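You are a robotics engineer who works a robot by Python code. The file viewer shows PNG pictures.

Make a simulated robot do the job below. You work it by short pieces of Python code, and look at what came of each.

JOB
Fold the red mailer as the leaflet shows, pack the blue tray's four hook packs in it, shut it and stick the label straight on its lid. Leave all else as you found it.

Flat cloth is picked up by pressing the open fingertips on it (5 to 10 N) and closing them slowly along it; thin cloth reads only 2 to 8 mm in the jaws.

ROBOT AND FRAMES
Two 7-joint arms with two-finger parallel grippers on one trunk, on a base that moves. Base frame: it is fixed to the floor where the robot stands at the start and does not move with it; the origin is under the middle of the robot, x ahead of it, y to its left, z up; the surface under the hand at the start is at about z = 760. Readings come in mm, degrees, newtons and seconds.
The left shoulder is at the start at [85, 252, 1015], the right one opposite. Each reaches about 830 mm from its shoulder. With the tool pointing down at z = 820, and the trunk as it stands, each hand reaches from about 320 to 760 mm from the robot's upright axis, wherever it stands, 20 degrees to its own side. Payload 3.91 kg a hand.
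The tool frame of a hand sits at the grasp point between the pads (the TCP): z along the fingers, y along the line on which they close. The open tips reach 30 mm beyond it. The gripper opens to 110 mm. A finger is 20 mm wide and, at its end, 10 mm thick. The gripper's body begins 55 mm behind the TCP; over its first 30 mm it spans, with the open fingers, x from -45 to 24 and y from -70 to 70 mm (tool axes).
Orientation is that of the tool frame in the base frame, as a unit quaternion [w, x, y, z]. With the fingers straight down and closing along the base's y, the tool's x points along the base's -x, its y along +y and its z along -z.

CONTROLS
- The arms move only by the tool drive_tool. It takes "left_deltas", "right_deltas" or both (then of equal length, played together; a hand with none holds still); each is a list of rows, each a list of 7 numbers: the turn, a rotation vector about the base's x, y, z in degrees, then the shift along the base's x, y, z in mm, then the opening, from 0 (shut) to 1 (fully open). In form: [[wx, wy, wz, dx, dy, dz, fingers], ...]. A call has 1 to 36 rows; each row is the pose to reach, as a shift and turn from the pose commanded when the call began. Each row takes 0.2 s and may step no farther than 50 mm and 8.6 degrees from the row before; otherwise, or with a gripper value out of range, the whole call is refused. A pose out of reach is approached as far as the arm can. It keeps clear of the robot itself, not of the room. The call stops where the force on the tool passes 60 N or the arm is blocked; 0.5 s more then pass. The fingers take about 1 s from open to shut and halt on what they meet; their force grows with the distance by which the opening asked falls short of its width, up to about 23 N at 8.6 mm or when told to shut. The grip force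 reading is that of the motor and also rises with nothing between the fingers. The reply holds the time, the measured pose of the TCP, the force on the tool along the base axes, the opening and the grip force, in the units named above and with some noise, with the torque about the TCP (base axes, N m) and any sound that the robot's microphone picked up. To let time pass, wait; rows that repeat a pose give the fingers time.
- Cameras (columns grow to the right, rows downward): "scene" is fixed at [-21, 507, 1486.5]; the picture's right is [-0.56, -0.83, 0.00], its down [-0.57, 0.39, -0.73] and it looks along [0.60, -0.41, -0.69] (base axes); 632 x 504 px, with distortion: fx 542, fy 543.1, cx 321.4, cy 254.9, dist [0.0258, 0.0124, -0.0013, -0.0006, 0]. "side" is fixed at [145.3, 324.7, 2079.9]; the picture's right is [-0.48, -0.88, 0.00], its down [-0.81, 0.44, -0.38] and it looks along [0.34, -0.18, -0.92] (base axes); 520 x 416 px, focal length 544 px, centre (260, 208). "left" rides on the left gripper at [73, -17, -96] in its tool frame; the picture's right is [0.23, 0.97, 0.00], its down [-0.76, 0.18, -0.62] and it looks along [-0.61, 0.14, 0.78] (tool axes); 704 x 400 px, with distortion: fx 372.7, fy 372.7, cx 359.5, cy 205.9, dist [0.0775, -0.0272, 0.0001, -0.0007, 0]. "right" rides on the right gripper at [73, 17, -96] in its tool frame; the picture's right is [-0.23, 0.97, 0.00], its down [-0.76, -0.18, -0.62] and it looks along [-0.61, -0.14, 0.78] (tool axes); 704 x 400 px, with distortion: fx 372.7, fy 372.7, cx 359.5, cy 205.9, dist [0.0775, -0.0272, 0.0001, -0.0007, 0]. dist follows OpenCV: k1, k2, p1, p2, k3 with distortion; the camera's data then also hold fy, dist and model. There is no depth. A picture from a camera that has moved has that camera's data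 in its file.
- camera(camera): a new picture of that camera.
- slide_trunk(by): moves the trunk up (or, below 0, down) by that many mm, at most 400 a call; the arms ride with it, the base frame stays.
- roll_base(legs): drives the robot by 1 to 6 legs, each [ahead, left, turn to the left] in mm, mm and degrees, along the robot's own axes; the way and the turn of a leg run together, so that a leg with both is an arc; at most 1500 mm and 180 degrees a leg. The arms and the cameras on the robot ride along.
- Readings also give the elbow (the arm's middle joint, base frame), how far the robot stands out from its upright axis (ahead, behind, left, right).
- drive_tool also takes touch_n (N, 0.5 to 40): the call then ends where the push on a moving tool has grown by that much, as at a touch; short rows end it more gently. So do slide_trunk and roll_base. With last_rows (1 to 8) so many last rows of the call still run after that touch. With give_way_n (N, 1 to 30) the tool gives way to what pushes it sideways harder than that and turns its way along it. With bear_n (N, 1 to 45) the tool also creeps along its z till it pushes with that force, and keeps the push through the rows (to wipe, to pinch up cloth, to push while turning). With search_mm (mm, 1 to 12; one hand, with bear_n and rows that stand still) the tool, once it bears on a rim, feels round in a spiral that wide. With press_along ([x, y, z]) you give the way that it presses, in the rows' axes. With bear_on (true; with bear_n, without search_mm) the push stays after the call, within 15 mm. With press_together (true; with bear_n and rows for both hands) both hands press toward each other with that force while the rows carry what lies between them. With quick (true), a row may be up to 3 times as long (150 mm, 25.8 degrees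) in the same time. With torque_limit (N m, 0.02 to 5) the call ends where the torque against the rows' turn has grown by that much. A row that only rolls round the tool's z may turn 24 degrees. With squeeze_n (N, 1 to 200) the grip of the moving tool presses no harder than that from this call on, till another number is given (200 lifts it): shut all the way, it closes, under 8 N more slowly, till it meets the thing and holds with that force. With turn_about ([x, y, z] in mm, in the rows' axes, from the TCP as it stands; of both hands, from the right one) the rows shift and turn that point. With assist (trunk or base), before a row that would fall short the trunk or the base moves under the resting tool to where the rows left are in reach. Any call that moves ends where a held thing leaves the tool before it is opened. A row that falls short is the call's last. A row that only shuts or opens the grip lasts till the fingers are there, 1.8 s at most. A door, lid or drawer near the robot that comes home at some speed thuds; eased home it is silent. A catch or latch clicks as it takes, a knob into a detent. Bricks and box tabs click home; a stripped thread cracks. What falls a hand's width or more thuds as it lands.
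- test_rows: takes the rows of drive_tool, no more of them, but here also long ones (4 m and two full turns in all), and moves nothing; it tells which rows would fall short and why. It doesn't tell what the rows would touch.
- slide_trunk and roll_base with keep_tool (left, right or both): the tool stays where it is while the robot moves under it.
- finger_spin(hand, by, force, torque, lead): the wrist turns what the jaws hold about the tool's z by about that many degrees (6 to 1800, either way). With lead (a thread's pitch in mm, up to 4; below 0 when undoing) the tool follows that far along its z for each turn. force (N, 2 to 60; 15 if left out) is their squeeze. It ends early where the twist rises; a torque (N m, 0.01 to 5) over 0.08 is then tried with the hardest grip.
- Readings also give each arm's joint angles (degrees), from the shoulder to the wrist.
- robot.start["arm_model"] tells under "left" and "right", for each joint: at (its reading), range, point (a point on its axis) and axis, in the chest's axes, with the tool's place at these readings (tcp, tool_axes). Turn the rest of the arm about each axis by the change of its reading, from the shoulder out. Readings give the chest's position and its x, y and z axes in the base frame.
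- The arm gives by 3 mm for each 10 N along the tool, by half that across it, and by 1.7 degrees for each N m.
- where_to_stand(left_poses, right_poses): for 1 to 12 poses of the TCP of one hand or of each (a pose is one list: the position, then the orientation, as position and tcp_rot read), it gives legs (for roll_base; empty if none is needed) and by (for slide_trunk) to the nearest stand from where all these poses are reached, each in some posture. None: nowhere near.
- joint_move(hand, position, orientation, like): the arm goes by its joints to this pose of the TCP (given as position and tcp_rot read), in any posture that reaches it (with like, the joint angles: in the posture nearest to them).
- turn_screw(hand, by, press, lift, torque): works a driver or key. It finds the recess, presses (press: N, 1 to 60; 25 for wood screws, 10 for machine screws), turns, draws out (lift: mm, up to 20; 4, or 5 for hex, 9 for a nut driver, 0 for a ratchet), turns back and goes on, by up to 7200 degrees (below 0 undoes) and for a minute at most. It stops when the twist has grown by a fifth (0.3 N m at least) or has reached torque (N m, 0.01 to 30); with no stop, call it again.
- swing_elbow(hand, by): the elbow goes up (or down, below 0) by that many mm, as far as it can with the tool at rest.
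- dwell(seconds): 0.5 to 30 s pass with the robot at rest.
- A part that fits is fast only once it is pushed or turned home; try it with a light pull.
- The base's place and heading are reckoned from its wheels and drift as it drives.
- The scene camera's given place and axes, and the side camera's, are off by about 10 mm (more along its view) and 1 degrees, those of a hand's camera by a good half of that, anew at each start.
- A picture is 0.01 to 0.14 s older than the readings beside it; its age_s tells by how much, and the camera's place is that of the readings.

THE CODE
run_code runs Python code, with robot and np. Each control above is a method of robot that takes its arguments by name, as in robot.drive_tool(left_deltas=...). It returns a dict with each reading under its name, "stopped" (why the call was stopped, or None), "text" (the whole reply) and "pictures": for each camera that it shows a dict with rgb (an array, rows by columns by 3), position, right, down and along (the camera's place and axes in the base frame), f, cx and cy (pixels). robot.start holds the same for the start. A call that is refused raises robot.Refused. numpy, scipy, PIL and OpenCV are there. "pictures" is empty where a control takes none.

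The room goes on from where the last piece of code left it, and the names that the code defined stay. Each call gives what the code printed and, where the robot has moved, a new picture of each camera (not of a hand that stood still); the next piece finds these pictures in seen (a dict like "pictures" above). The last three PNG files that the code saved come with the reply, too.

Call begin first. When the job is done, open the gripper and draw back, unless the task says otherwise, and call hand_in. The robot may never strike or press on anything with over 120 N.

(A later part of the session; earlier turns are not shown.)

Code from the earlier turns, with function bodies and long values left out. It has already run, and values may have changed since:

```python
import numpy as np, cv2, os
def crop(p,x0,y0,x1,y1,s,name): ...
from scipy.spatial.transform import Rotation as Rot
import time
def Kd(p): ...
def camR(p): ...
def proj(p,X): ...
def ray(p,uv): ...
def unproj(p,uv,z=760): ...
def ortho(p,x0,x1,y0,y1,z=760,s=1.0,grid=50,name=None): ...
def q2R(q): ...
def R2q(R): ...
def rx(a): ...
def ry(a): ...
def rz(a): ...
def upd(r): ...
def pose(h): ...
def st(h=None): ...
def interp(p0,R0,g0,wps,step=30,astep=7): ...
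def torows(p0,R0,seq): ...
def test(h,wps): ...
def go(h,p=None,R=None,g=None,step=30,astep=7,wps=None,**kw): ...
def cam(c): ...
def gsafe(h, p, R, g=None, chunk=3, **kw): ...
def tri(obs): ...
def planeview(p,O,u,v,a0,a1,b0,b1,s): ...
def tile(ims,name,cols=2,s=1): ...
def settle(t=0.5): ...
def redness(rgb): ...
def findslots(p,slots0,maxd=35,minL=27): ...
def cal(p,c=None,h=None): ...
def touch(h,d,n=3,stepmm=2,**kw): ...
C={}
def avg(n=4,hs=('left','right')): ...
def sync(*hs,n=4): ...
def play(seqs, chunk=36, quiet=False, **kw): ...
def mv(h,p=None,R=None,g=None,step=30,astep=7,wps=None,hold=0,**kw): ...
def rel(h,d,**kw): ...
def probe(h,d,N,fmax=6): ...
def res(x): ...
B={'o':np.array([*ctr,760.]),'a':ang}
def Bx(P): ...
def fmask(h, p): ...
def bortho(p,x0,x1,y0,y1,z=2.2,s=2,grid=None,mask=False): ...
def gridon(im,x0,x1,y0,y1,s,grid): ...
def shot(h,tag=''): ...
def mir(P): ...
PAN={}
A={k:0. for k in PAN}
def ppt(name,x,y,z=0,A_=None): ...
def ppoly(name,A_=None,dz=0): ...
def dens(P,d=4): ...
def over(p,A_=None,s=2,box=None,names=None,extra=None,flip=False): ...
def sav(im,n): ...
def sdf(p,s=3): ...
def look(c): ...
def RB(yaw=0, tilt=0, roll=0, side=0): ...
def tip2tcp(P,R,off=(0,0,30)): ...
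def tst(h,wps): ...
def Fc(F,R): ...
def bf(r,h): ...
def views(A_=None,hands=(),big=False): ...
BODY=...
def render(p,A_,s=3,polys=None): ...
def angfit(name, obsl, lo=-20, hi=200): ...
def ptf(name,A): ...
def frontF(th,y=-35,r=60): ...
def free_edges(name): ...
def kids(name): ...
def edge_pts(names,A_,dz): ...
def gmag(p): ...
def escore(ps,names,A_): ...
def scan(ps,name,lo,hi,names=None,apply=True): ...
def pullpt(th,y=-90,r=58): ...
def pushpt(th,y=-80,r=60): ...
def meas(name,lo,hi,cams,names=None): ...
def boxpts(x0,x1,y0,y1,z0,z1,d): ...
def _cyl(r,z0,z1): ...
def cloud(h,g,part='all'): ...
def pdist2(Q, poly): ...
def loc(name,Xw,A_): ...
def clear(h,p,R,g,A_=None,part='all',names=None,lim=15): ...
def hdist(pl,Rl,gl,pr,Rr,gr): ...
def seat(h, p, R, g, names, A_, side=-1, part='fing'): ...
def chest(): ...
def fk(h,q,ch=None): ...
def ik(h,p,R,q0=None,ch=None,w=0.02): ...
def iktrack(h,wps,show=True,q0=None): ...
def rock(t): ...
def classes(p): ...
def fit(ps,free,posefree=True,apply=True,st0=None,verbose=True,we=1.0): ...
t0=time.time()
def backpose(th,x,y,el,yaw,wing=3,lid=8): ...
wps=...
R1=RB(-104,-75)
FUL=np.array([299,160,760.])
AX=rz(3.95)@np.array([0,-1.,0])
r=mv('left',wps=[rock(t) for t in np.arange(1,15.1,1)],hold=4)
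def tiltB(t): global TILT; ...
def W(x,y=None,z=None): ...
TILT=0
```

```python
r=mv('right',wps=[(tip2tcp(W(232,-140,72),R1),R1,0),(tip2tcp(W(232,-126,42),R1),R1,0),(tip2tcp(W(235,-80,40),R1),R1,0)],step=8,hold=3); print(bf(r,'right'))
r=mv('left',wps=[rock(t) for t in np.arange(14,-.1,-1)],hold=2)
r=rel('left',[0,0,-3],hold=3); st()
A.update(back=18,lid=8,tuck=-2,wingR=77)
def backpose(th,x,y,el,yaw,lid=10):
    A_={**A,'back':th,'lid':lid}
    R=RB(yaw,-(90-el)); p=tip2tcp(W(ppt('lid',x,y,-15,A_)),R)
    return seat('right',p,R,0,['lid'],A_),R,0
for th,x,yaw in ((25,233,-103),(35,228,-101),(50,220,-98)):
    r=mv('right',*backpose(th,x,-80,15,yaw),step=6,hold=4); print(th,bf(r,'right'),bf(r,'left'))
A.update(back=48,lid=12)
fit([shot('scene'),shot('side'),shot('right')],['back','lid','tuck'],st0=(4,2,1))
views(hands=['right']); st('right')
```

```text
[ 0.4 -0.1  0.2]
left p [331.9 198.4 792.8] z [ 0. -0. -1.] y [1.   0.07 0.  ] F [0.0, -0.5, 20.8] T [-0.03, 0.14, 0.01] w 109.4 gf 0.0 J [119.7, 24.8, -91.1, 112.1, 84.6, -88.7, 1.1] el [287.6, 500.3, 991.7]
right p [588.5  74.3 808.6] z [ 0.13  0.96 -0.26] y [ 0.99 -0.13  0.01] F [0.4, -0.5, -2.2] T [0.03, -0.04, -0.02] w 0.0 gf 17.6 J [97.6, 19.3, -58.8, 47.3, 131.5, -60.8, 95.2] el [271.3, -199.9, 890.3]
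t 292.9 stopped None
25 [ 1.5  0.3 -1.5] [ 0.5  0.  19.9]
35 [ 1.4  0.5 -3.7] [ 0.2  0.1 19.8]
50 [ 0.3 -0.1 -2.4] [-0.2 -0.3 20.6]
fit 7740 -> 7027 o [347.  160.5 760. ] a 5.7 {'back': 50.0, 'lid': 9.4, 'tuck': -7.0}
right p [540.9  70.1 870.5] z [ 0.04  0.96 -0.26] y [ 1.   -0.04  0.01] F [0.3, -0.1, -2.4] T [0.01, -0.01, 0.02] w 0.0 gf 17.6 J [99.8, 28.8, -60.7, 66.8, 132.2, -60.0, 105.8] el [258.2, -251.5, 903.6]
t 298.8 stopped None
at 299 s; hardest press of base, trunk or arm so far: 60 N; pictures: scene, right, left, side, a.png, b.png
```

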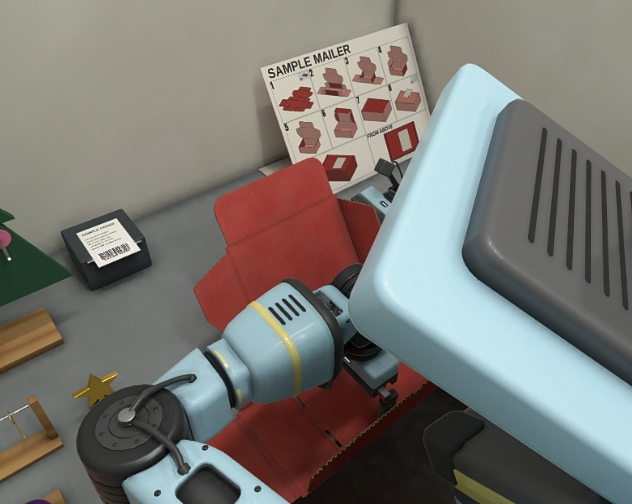

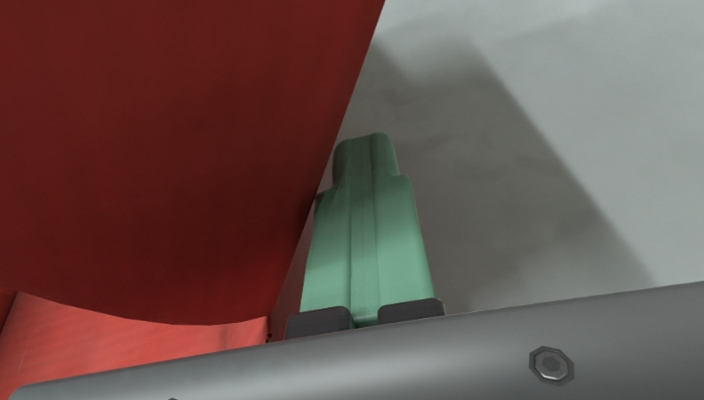

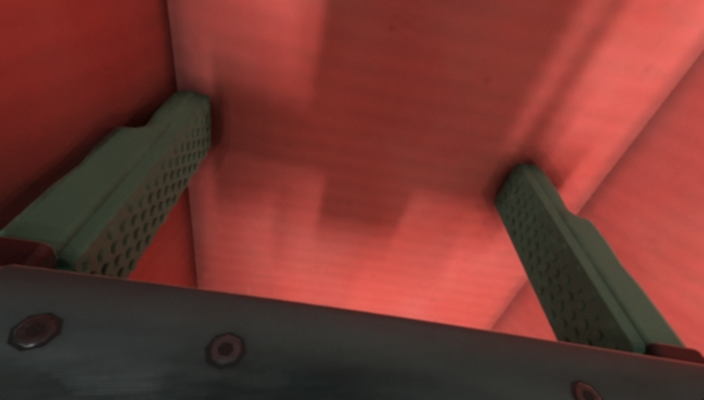

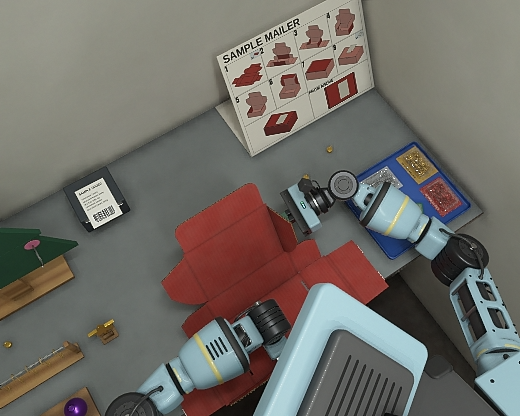

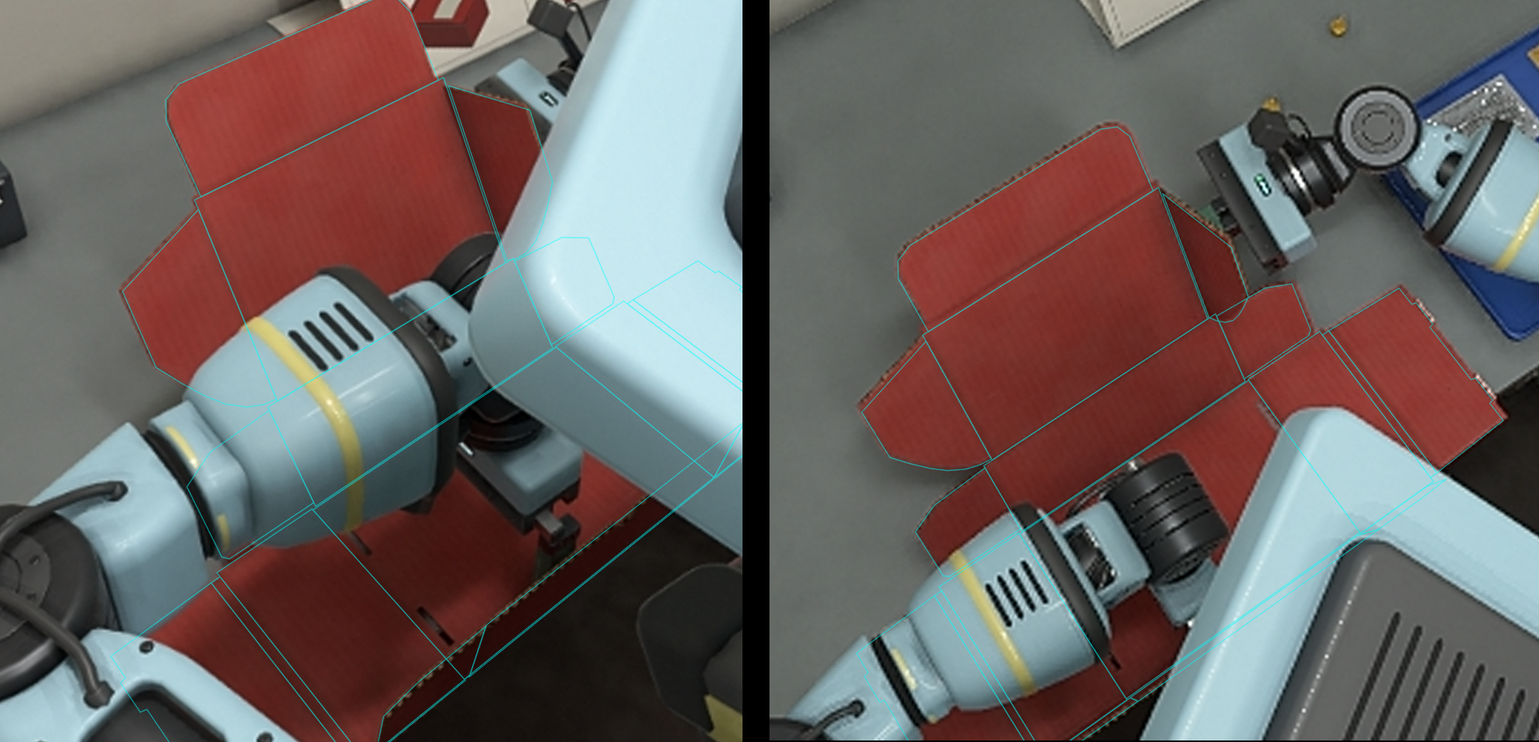

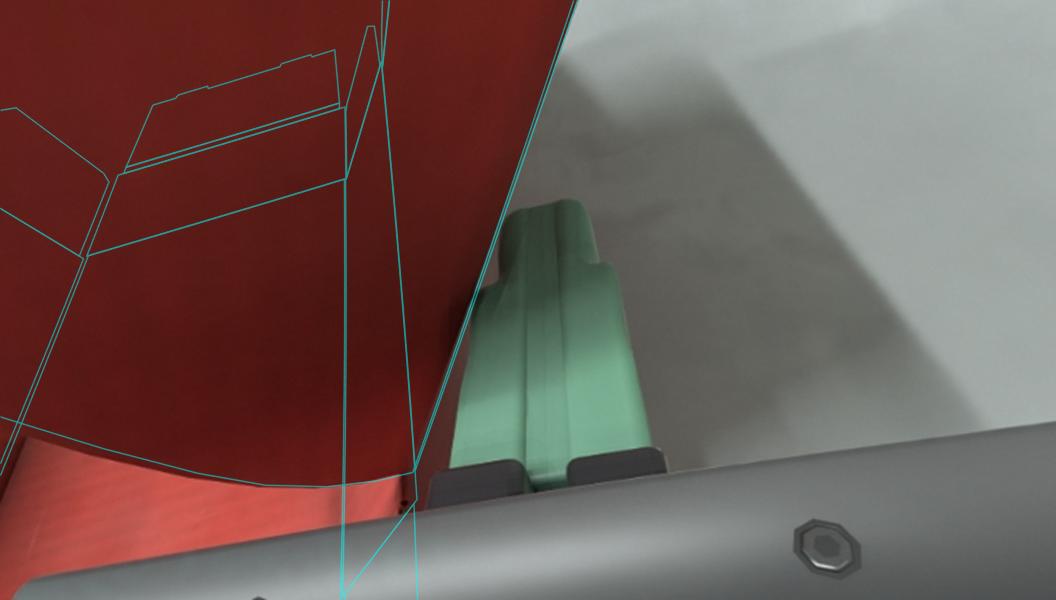

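```python
ln=['back','lid','wingL','wingR','tuck','beL','beR']
for th in (70,88):
    p,R,g=backpose(th,218,-80,17,-95,11); A_={**A,'back':th,'lid':12}
    print(th,Bx(p+30*R[:,2]),clear('right',p,R,0,A_,'body',lim=25),clear('left',*pose('left'),1,A_,names=ln,lim=30),hdist(*pose('left'),1,p,R,0))
for th in (62,75,88):
    r=mv('right',*backpose(th,218,-80,17,-95,11),step=7,hold=4,chunk=5); print(th,bf(r,'right'),bf(r,'left'),r['right_elbow'],r['stands out'])
A.update(back=88,lid=12); a=over(shot('scene'),s=2,box=(130,100,470,490))
r=mv('right',wps=[backpose(t,218,-80,17,-97,l) for t,l in((75,9),(62,7),(52,5),(42,3),(34,3))],step=8,hold=4)
A.update(back=42,lid=0)
fit([shot('scene'),shot('side'),shot('right')],['back','lid','tuck'],st0=(4,2,1))
tile([a,over(shot('scene'),s=2,box=(130,100,470,490))],'a.png')
```

```text
70 [138.08 -80.   131.45] {'wingR': 23.2} {'back': 26.0, 'table': 2.7} 99.6
88 [ 92.75 -80.   142.67] {} {'back': 21.1, 'lid': 11.5, 'tuck': 9.2, 'table': 2.7} 76.7
62 [ 1.7 -0.6 -0.9] [-1.  -0.1 19.8] [250.0, -272.6, 915.2] [676.0, 319.0, 421.0, 493.0]
75 [ 1.4 -0.1 -0.9] [-0.6 -0.6 19. ] [232.9, -298.5, 919.7] [644.0, 319.0, 421.0, 518.0]
88 [ 1.1 -0.2 -0.5] [-0.8  0.1 20.4] [219.2, -321.2, 918.2] [611.0, 319.0, 421.0, 540.0]
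fit 13342 -> 7892 o [349.  158.5 760. ] a 5.7 {'back': 42.0, 'lid': 13.6, 'tuck': -2.2}
at 311 s; hardest press of base, trunk or arm so far: 60 N; pictures: scene, right, side, a.png
```

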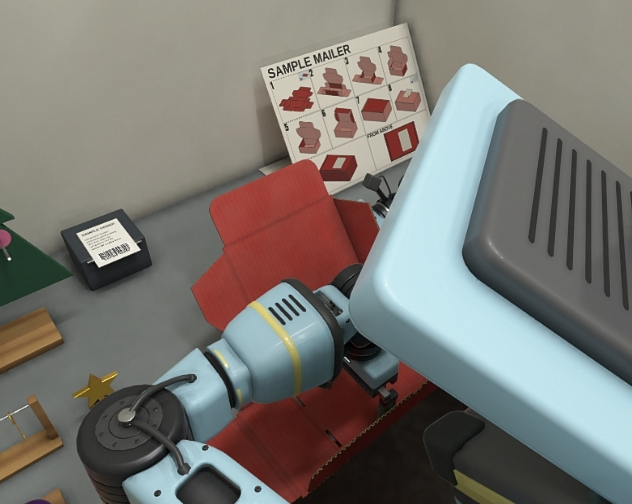

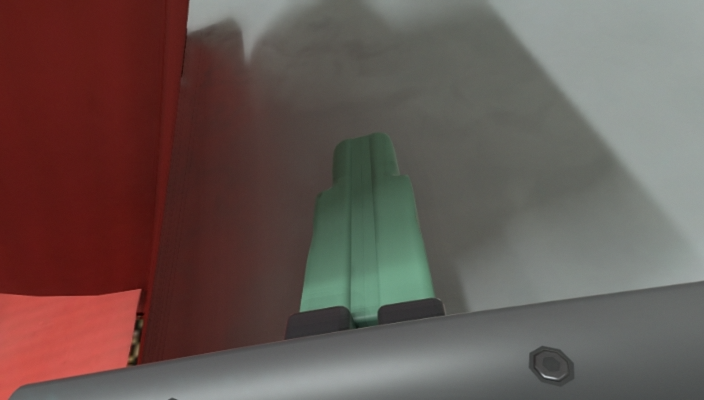

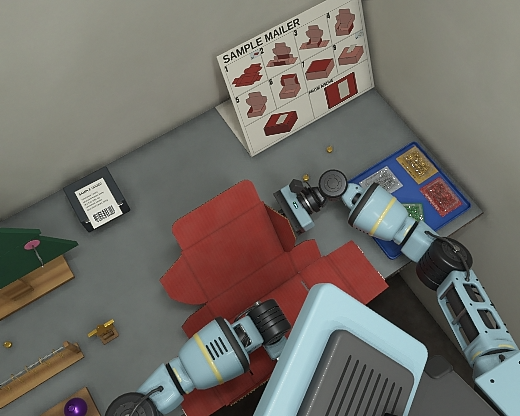

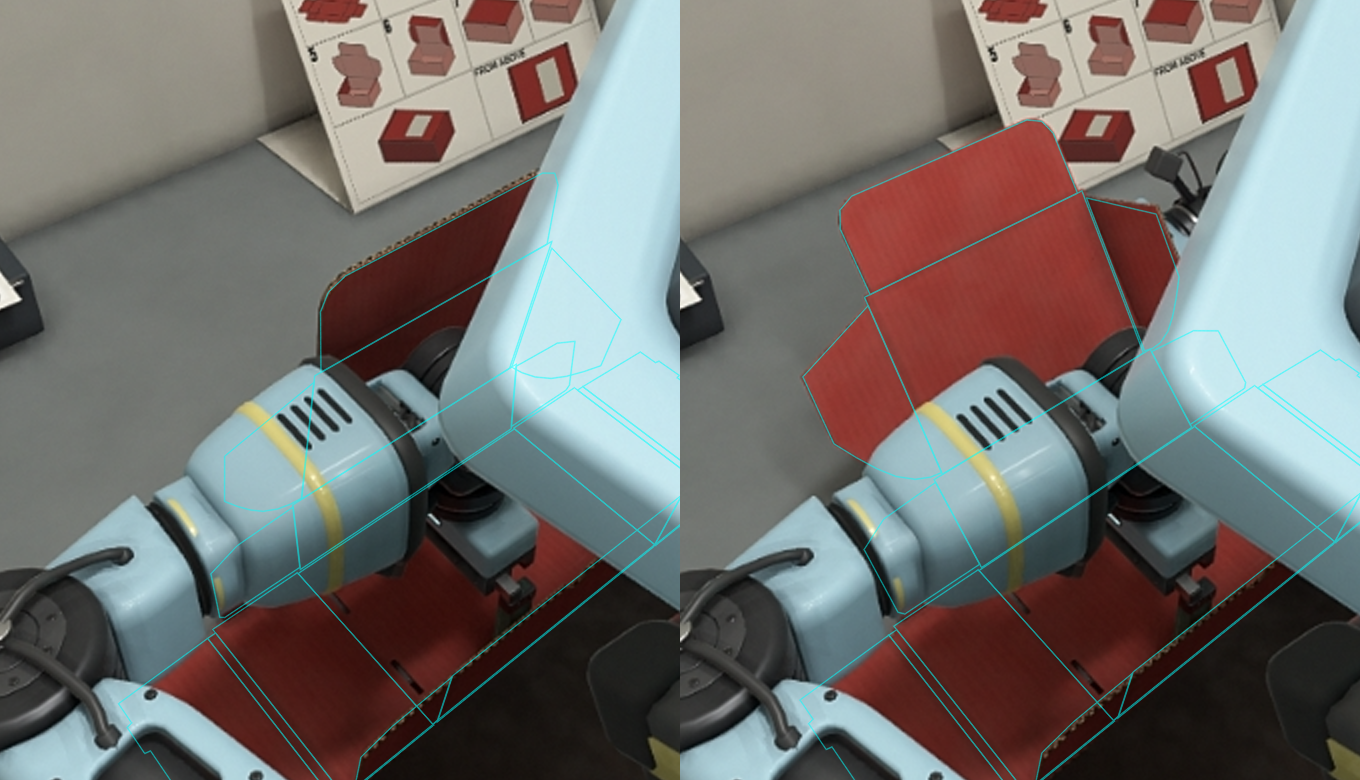

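```python
def wallpose(th,r=62,y=-85,el=35):
    A_={**A,'back':th}; rot=min(th,90)-90+max(th-90,0)*0.35
    R=rz(B['a'])@ry(-rot)@rz(-B['a'])@RB(-90,-(90-el)); p=tip2tcp(W(ppt('back',80+r,y,-15,A_)),R)
    return seat('right',p,R,0,['back','lid','beR'],A_),R,0
RLh=RB(-90); pl=W(13,232,32.4)
for th in (42,60,90,110,131):
    p,R,g=wallpose(th); A_={**A,'back':th}
    print(th,Bx(p+30*R[:,2]),clear('right',p,R,0,A_,'body',lim=25),clear('right',p,R,0,A_,'fing',lim=10),clear('left',pl,RLh,.85,A_,names=ln,lim=30))
p,R,g=wallpose(42); nb=rz(B['a'])@ptf('back',A)[0][:,2]
wps=[(p-nb*22-R[:,2]*40,R,0),(p-nb*10,R,0)]
for q in interp(*C['right'],0,wps,15): print(clear('right',*q,lim=12),end=' ')
iktrack('right',wps+[wallpose(t) for t in (60,90,131)]); tst('right',wps+[wallpose(t) for t in (60,90,131)])
mv('left',W(-12,40,45),RLh,1,step=6); mv('left',W(5,60,60),RLh,.85,step=10); mv('left',W(13,232,60),RLh,.85); mv('left',W(13,232,38),RLh,.85,step=10,hold=2); sync('left')
mv('left',W(13,232,23),RLh,.85,step=2,hold=3); st('left')
fit([shot('scene'),shot('side'),shot('left')],['back','lid','front'],st0=(2,1,.5)); views(hands=['left'])
```

```text
42 [137.38 -85.    31.33] {'beR': 7.3, 'wingR': 20.7, 'table': -12.7} {'back': 0.0, 'lid': 0.1, 'beR': 0.0, 'wingR': 2.5} {'table': 2.4}
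60 [125.64 -85.    47.64] {'beR': 7.3, 'wingR': 20.7, 'table': 22.9} {'back': 0.0, 'lid': 0.1, 'beR': 0.0, 'wingR': 2.5} {'table': 2.4}
90 [ 96.9 -85.   64.4] {'beR': 7.3, 'wingR': 20.7} {'back': 0.0, 'lid': 0.1, 'beR': 0.0, 'wingR': 2.5} {'wingL': 12.2, 'beL': 20.1, 'table': 2.4}
110 [ 73.72 -85.    66.09] {'beR': 10.1} {'back': 0.0, 'lid': 2.7, 'beR': 1.3, 'wingR': 5.1} {'wingL': 5.8, 'beL': 23.0, 'table': 2.4}
131 [ 50.65 -85.    59.04] {'beR': 12.9} {'back': 0.0, 'lid': 4.7, 'beR': 3.6, 'wingR': 7.1} {'wingL': 11.0, 'table': 2.4}
{'beR': 0.0} {'beR': 5.3} {} {'table': 11.5} {'table': 4.7} {'table': -1.8} {'table': -7.9} {'table': -13.7} {'table': -15.9} {'table': -18.0} {'back': 10.0, 'lid': 10.1, 'beR': 7.3, 'table': -20.2}   q [ 111.    5.  -73.   11.  133. -105.  122.] err 26.5 elbow [ 302. -116.  950.] wrist [ 604. -118.  887.]
  q [ 110.    2.  -73.   11.  133. -106.  122.] err 8.9 elbow [300. -99. 943.] wrist [600. -84. 872.]
  q [106.  22. -70.  54. 129. -86. 127.] err 0.0 elbow [ 281. -212.  928.] wrist [563. -87. 917.]
  q [101.  38. -67.  88. 116. -64. 122.] err 0.0 elbow [ 238. -295.  919.] wrist [472. -96. 951.]
  q [ 96.  47. -66. 108. 105. -50. 122.] err 0.0 elbow [ 197. -339.  911.] wrist [ 395. -103.  941.]
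right hand would fall short: row 1, 2 (row 1: the arm is stretched; short by 20.0 mm and 21.0 degrees; another posture of the arm reaches the last pose; with assist the robot looks for a place from which the rows are in reach)
left p [338.6 390.6 793.3] z [ 0.  0. -1.] y [1.  0.1 0. ] F [-1.0, -0.2, 20.8] T [-0.02, 0.19, -0.02] w 93.4 gf 0.0 J [120.2, 57.1, -91.3, 121.3, 85.3, -86.8, -20.3] el [178.1, 655.7, 1000.1]
t 320.6 stopped None
fit 6701 -> 6235 o [347. 159. 760.] a 5.7 {'back': 50.0, 'lid': 1.3, 'front': 84.5}
at 321 s; hardest press of base, trunk or arm so far: 60 N; pictures: scene, left, side, a.png, b.png
```

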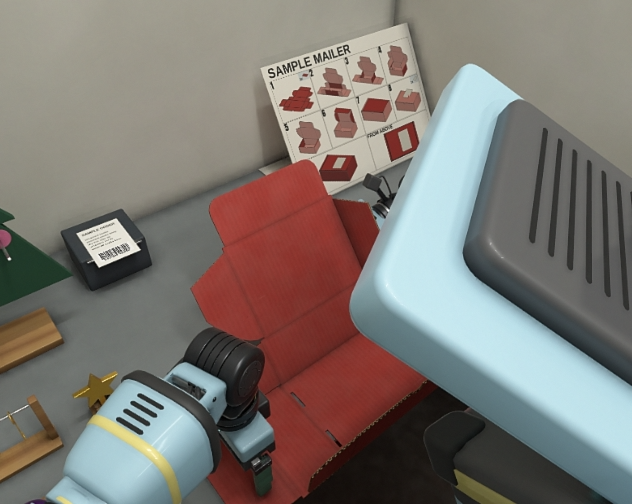

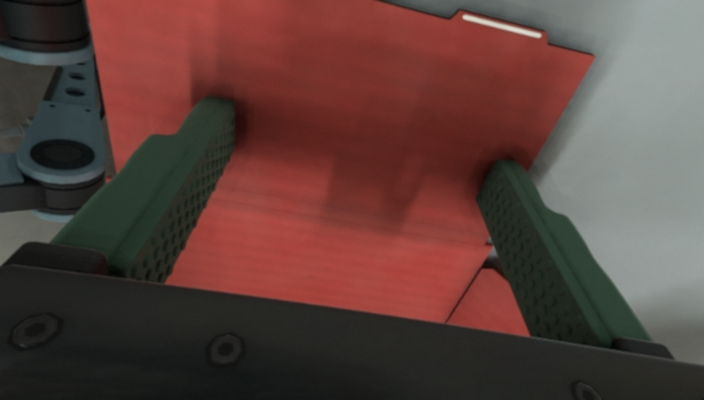

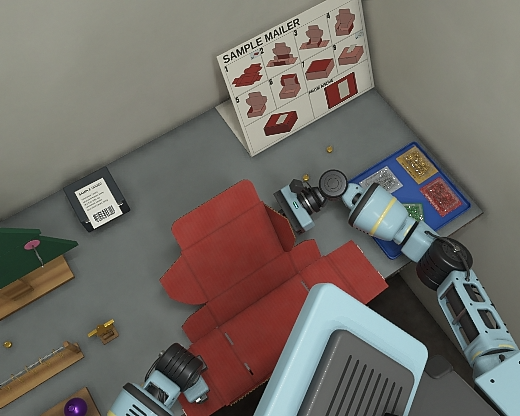

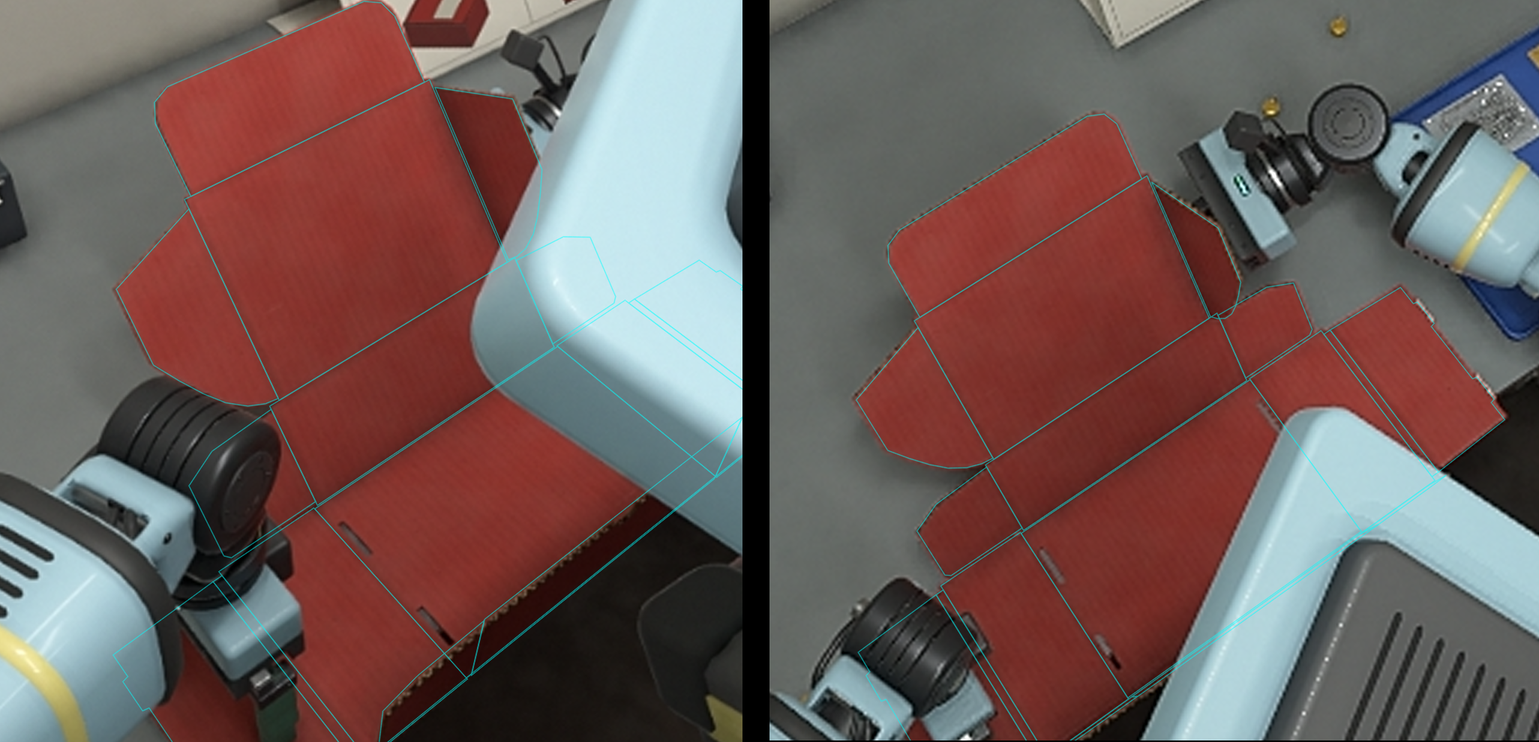

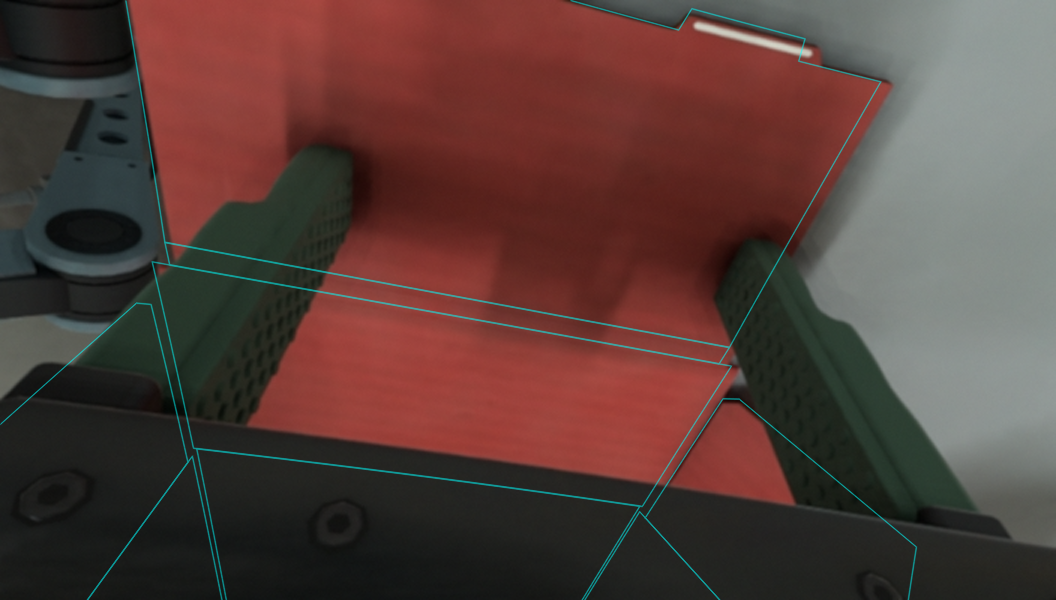

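```python
def bp2(th,lid=10): return backpose(th,212,-80,np.interp(th,[70,125],[17,38]),-96,lid)
for th in (90,110,128):
    p,R,g=bp2(th); A_={**A,'back':th,'lid':10}
    print(th,Bx(p+30*R[:,2]),clear('right',p,R,0,A_,'body',lim=25),clear('left',*pose('left'),.85,A_,names=ln,lim=30))
iktrack('right',[bp2(t) for t in (50,70,90,110,128)])
r=mv('right',wps=[bp2(46,0),bp2(55,3),bp2(65,6),bp2(78,8),bp2(90)],step=8,hold=3,chunk=8); print(bf(r,'right'),bf(r,'left'),r['right_elbow'],r['stands out'])
for th in (103,116,128):
    r=mv('right',*bp2(th),step=7,hold=4,chunk=5); print(th,bf(r,'right'),bf(r,'left'),r['right_elbow'],r['stands out'])
    if r['stopped']: break
A.update(back=th,lid=10)
fit([shot('scene'),shot('side'),shot('right')],['back','lid','tuck'],st0=(4,2,1)); views(hands=['right'])
```

```text
90 [ 89.77 -80.   136.94] {'wingR': 18.0} {'wingL': 15.2, 'beL': 20.5, 'table': 3.3}
110 [ 40.36 -80.   130.55] {'wingR': 18.6} {'wingL': 2.1, 'beL': 23.5, 'table': 3.3}
128 [  2.24 -80.   111.52] {'lid': 22.9, 'wingR': 23.6} {'wingL': 10.4, 'table': 3.3}
  q [100.  29. -62.  67. 131. -61. 106.] err 0.0 elbow [ 258. -252.  905.] wrist [ 534. -113.  920.]
  q [100.  37. -62.  83. 131. -56. 114.] err 0.0 elbow [ 239. -290.  912.] wrist [ 492. -117.  949.]
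  q [104.  44. -66.  97. 124. -53. 127.] err 0.0 elbow [ 224. -323.  939.] wrist [ 443. -112.  989.]
  q [108.  49. -70. 110. 116. -52. 139.] err 0.0 elbow [ 210. -345.  959.] wrist [ 394. -103. 1008.]
  q [109.  52. -74. 118. 108. -52. 148.] err 0.0 elbow [ 200. -357.  967.] wrist [ 356.  -94. 1007.]
[ 1.3 -1.5  0.1] [-1.3 -0.1 19.4] [222.7, -327.5, 941.7] [607.0, 319.0, 579.0, 542.0]
103 [ 1.8 -1.4  0. ] [-1.3  0.1 19.7] [212.6, -340.4, 957.2] [574.0, 319.0, 579.0, 556.0]
116 [ 0.7 -0.5  1.1] [-1.  -0.5 20.1] [207.1, -352.8, 969.1] [544.0, 319.0, 579.0, 563.0]
128 [0.5 1.2 0.3] [-2.2 -0.7 19.2] [199.5, -355.9, 975.6] [520.0, 319.0, 579.0, 568.0]
fit 6398 -> 5569 o [345. 159. 760.] a 5.7 {'back': 129.0, 'lid': 3.2, 'tuck': -18.2}
at 334 s; hardest press of base, trunk or arm so far: 60 N; pictures: scene, right, side, a.png, b.png
```

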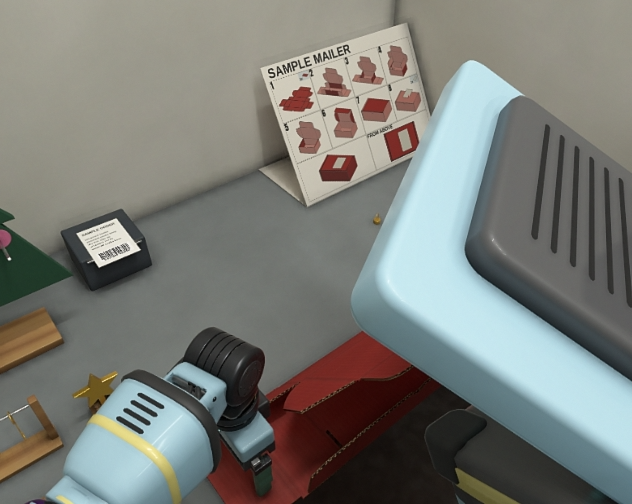

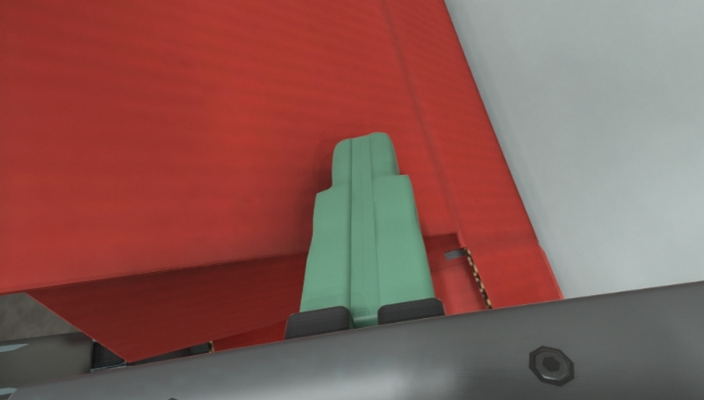

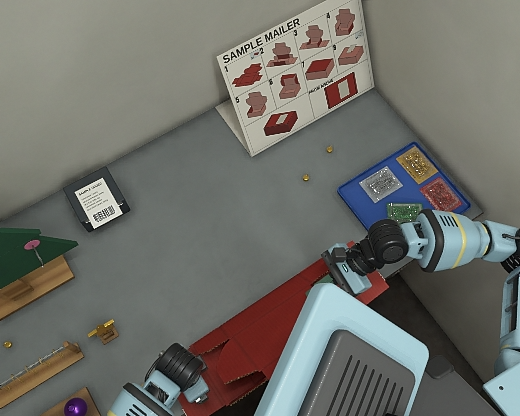

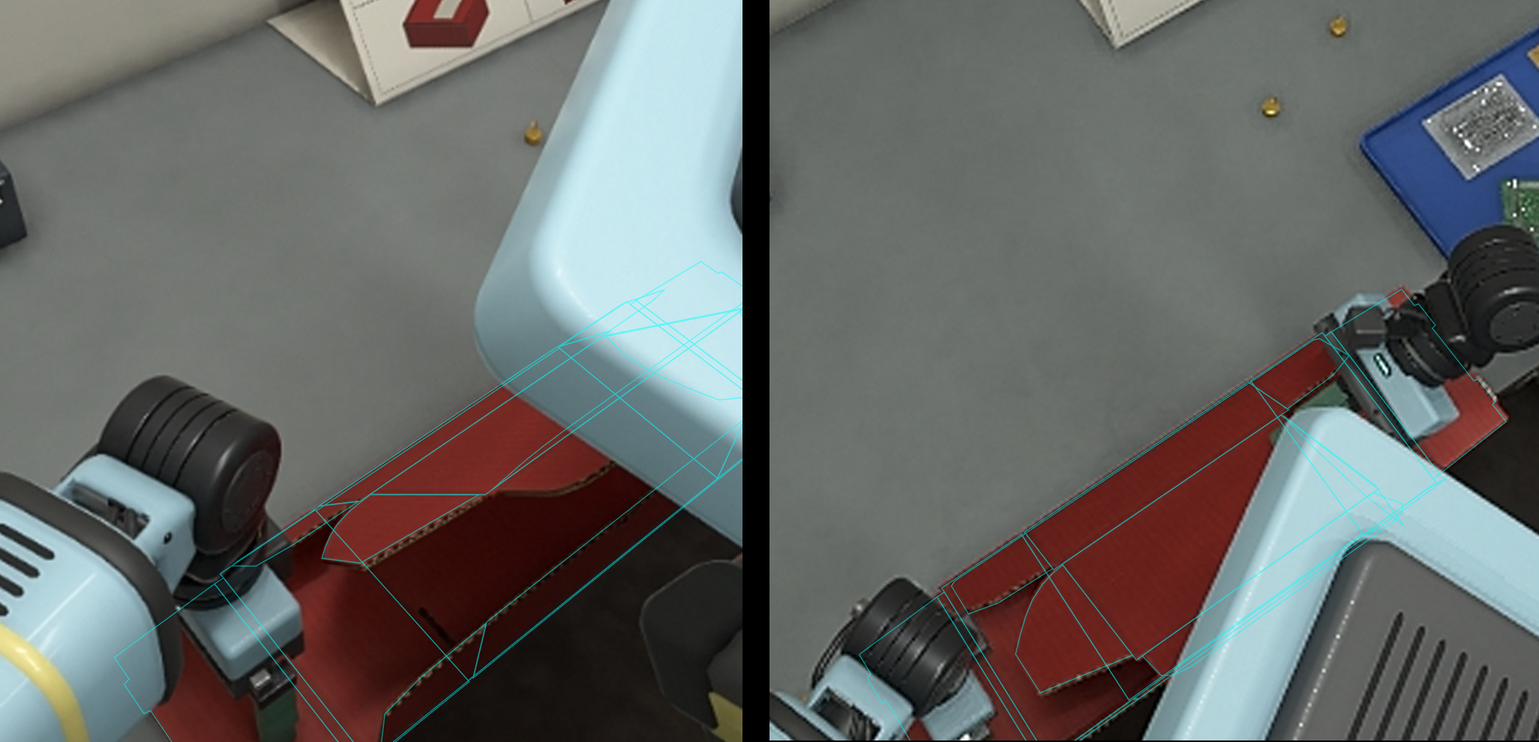

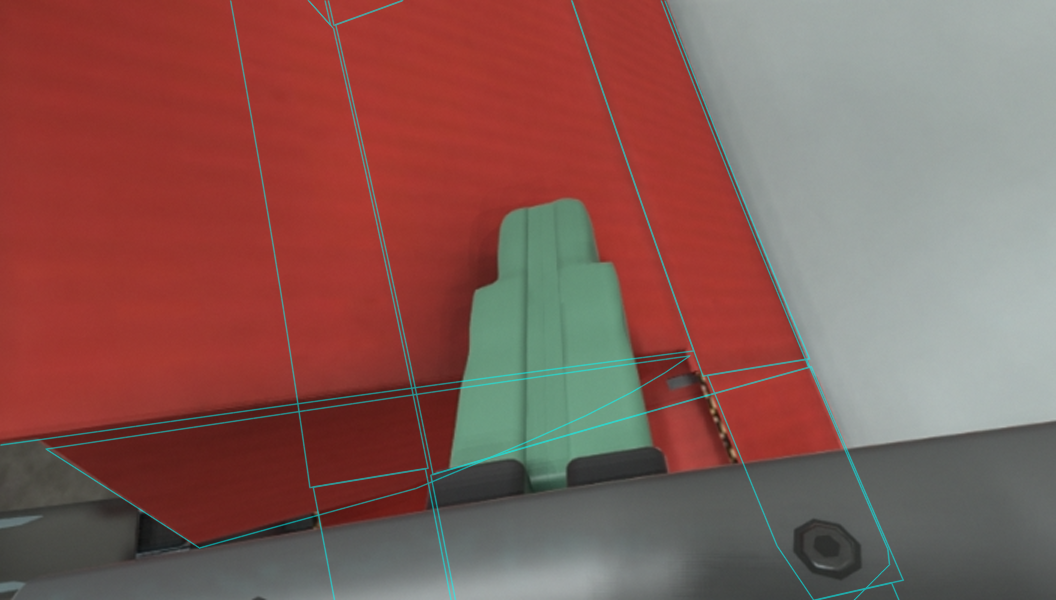

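```python
r=mv('right',wps=[bp2(118,5),bp2(105,3),bp2(92,0),bp2(80,0),bp2(72,0)],step=8,hold=4,chunk=6); print(bf(r,'right'),bf(r,'left'))
A.update(back=95,lid=0,tuck=0)
fit([shot('scene'),shot('side'),shot('right')],['back','lid','tuck','wingR'],st0=(4,2,1,.5)); views(hands=['right'])
```

```text
[-0.3 -0.8  0.4] [-1.1 -1.  20.6]
fit 5858 -> 5696 o [346. 158. 760.] a 5.55 {'back': 94.5, 'lid': 0.8, 'tuck': 0.5, 'wingR': 79.5}
at 341 s; hardest press of base, trunk or arm so far: 60 N; pictures: scene, right, side, a.png, b.png
```

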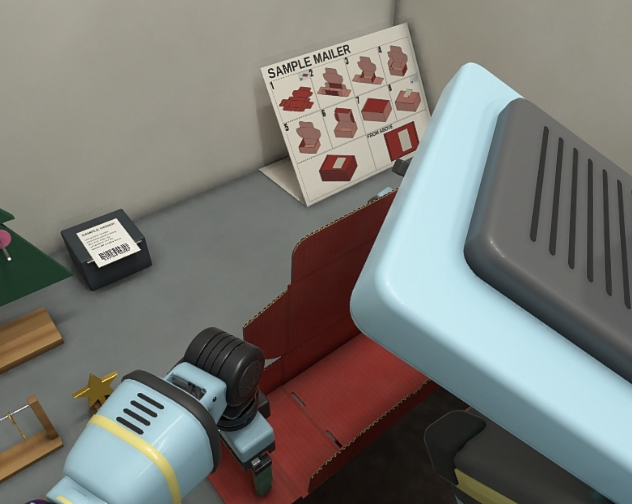

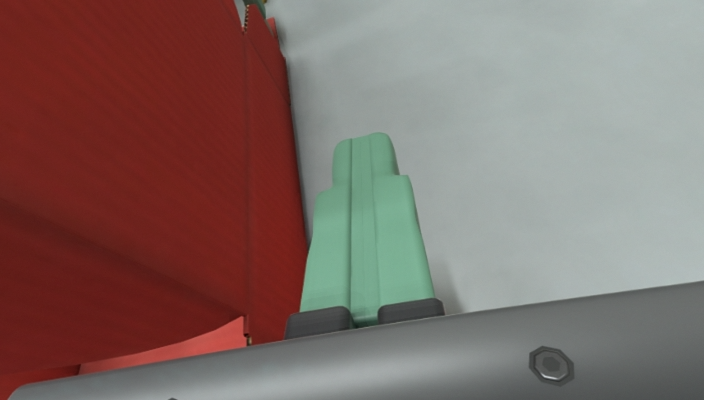

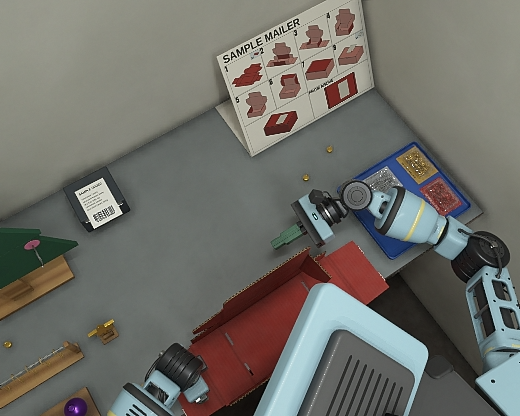

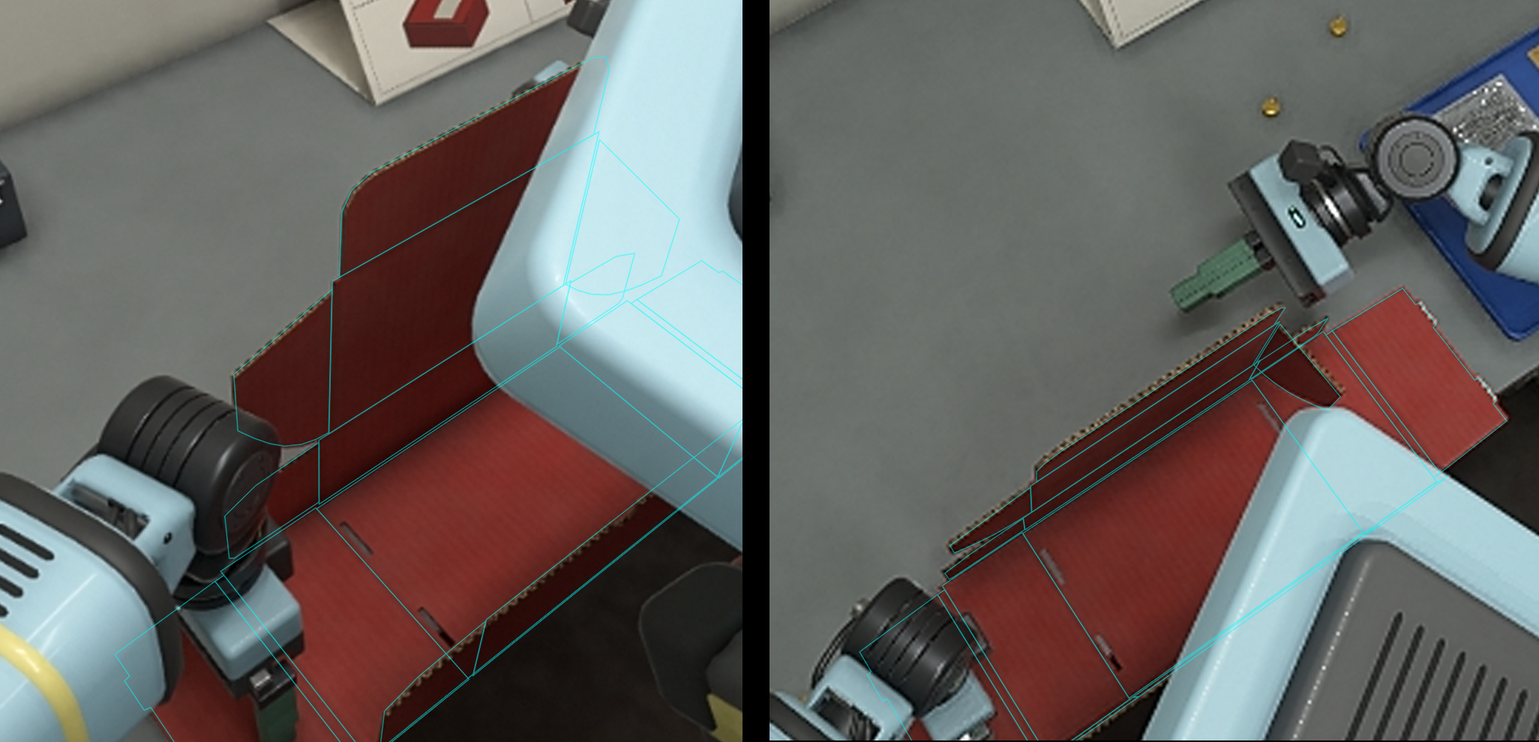

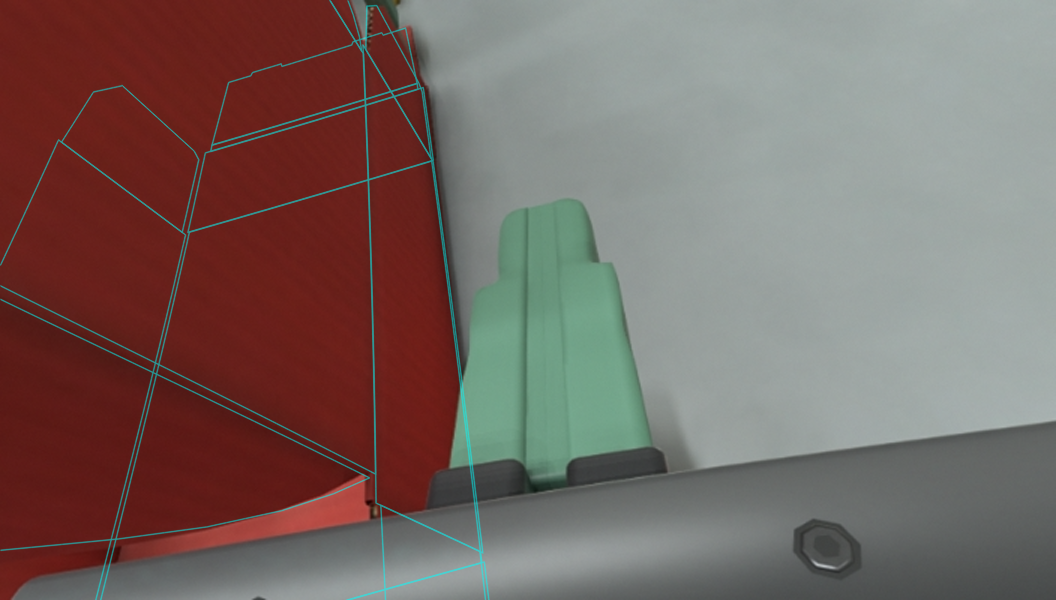

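```python
def panR(name,A_): return rz(B['a'])@ptf(name,A_)[0]
def frame(z,y):
    z=np.array(z,float);z/=np.linalg.norm(z);y=np.array(y,float);y-=z*(y@z);y/=np.linalg.norm(y); return np.c_[np.cross(y,z),y,z]
def wingpinch(w,back,tilt=30,s=42,x=252,lid=0,g=0,n='R',out=0):
    A_={**A,'back':back,'lid':lid,'wing'+n:w}; Rp=panR('wing'+n,A_); sg=1 if n=='L' else -1
    t=np.radians(tilt); R=Rp@frame([-np.cos(t),-sg*np.sin(t),0],[0,0,-sg])
    return tip2tcp(W(ppt('wing'+n,x,sg*(108+s),0,A_)),R)-out*R[:,2],R,g
for tilt in (25,40):
    print(tilt)
    path=[(tip2tcp(W(135,-200,170),RB(-90,-50)),RB(-90,-50),0),(tip2tcp(W(70,-235,180),RB(-60,-10)),RB(-60,-10),0),(tip2tcp(W(20,-220,215),RB(0,15)),RB(0,15),0),wingpinch(79.5,94.5,tilt,out=60,g=.3)]
    arc=[wingpinch(w,b,tilt) for w,b in ((79.5,94.5),(50,92),(20,88),(-20,84))]
    for (p,R,g),(w,b) in zip(arc,((79.5,94.5),(50,92),(20,88),(-20,84))): print(w,Bx(p+30*R[:,2]),R[:,0],clear('right',p,R,0.03,{**A,'back':b,'wingR':w},'body',lim=30))
    iktrack('right',path+arc); tst('right',path+arc)
```

```text
25
79.5 [  25.55 -116.83  170.65] [-0.84 -0.25 -0.49] {}
50 [  42.61 -135.92  173.2 ] [-0.62 -0.65 -0.45] {}
20 [  72.77 -147.88  174.76] [-0.24 -0.88 -0.41] {}
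-20 [ 113.39 -147.06  171.84] [ 0.35 -0.82 -0.45] {}
  q [117.  42. -68.  73. 125. -83. 117.] err 0.0 elbow [ 241. -315.  998.] wrist [ 516. -196. 1071.]
  q [ 132.   40.  -78.   87.  105. -105.  107.] err 0.0 elbow [ 247. -303. 1063.] wrist [ 461. -100. 1157.]
  q [ 136.   46.  -74.  115.   94. -103.   64.] err 0.0 elbow [ 221. -332. 1080.] wrist [ 330.  -65. 1187.]
  q [138.  37. -73. 127.  85. -97.  74.] err 0.0 elbow [ 250. -288. 1094.] wrist [ 250.   10. 1174.]
  q [132.  36. -78. 126.  76. -92.  73.] err 0.0 elbow [ 258. -285. 1064.] wrist [ 278.   17. 1122.]
  q [128.  44. -74. 119.  87. -83.  30.] err 0.0 elbow [ 236. -321. 1044.] wrist [ 330.  -40. 1130.]
  q [124.  40. -69. 100. 101. -87. -14.] err 0.0 elbow [ 248. -307. 1028.] wrist [ 416.  -71. 1135.]
  q [ 124.   24.  -69.   65.  109. -106.  -66.] err 0.0 elbow [ 291. -223. 1030.] wrist [ 534.  -59. 1127.]
right hand would fall short: row 8 (row 8: joint 1, 5, 7 at its end (1 is at the shoulder); short by 15.0 mm and 101.0 degrees; another posture of the arm reaches the last pose; with assist the robot looks for a place from which the rows are in reach)
40
79.5 [  25.55 -116.83  170.65] [-0.68 -0.21 -0.7 ] {}
50 [  42.61 -135.92  173.2 ] [-0.51 -0.54 -0.66] {}
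20 [  72.77 -147.88  174.76] [-0.21 -0.74 -0.63] {}
-20 [ 113.39 -147.06  171.84] [ 0.26 -0.7  -0.67] {}
  q [117.  42. -68.  73. 125. -83. 117.] err 0.0 elbow [ 241. -315.  998.] wrist [ 516. -196. 1071.]
  q [ 132.   40.  -78.   87.  105. -105.  107.] err 0.0 elbow [ 247. -303. 1063.] wrist [ 461. -100. 1157.]
  q [ 136.   46.  -74.  115.   94. -103.   64.] err 0.0 elbow [ 221. -332. 1080.] wrist [ 330.  -65. 1187.]
  q [135.  41. -73. 142.  69. -95.  83.] err 0.0 elbow [ 241. -307. 1077.] wrist [ 194.   -7. 1131.]
  q [129.  39. -80. 137.  58. -90.  80.] err 0.0 elbow [ 250. -302. 1047.] wrist [ 234.    4. 1088.]
  q [125.  53. -75. 128.  77. -67.  33.] err 0.0 elbow [ 201. -360. 1029.] wrist [ 297.  -75. 1098.]
  q [119.  49. -68. 105. 105. -72. -19.] err 0.0 elbow [ 217. -344. 1007.] wrist [ 403. -118. 1105.]
  q [ 120.   26.  -66.   61.  119. -103.  -69.] err 0.0 elbow [ 286. -236. 1010.] wrist [ 551. -103. 1094.]
right hand would fall short: row 8 (row 8: joint 5, 7 at its end (1 is at the shoulder); short by 17.0 mm and 101.0 degrees; another posture of the arm reaches the last pose; with assist the robot looks for a place from which the rows are in reach)
at 341 s; hardest press of base, trunk or arm so far: 60 N; pictures: scene, side
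```

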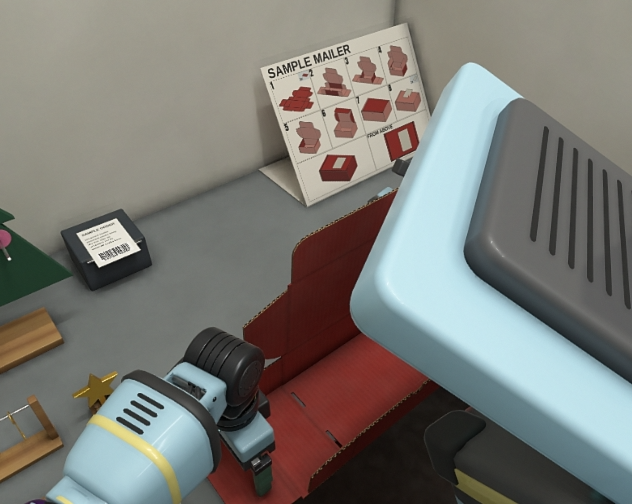

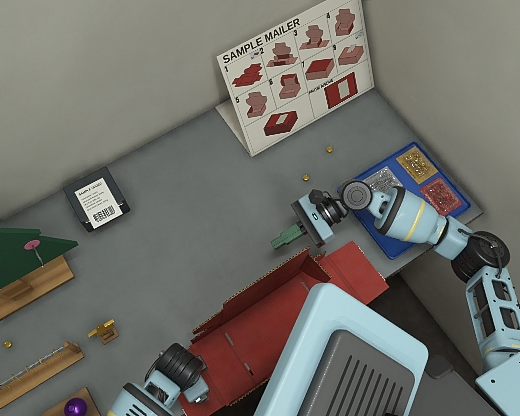

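```python
path=[(tip2tcp(W(135,-200,170),RB(-90,-50)),RB(-90,-50),0),(tip2tcp(W(70,-235,180),RB(-60,-10)),RB(-60,-10),0),(tip2tcp(W(0,-205,225),RB(0,18)),RB(0,18),.3),wingpinch(79.5,94.5,25,out=62,g=.3)]
print([c for c in (clear('right',*q,lim=12) for q in interp(*C['right'],0,path,15)) if c])
for w in path:
    r=mv('right',*w,chunk=4)
    if r['stopped']: break
settle(); sync('right'); st('right'); print(r['stands out'])
views(hands=['right'])
```

```text
[]
right p [ 337.2   33.9 1010.9] z [ 0.48  0.12 -0.87] y [-0.28  0.96 -0.01] F [0.8, 0.6, -0.6] T [0.01, 0.0, -0.03] w 33.0 gf 0.2 J [140.7, 36.6, -73.6, 127.2, 86.9, -95.9, 74.4] el [250.5, -288.0, 1097.2]
t 352.3 stopped None
[511.0, 320.0, 580.0, 498.0]
at 352 s; hardest press of base, trunk or arm so far: 60 N; pictures: scene, right, side, a.png, b.png
```

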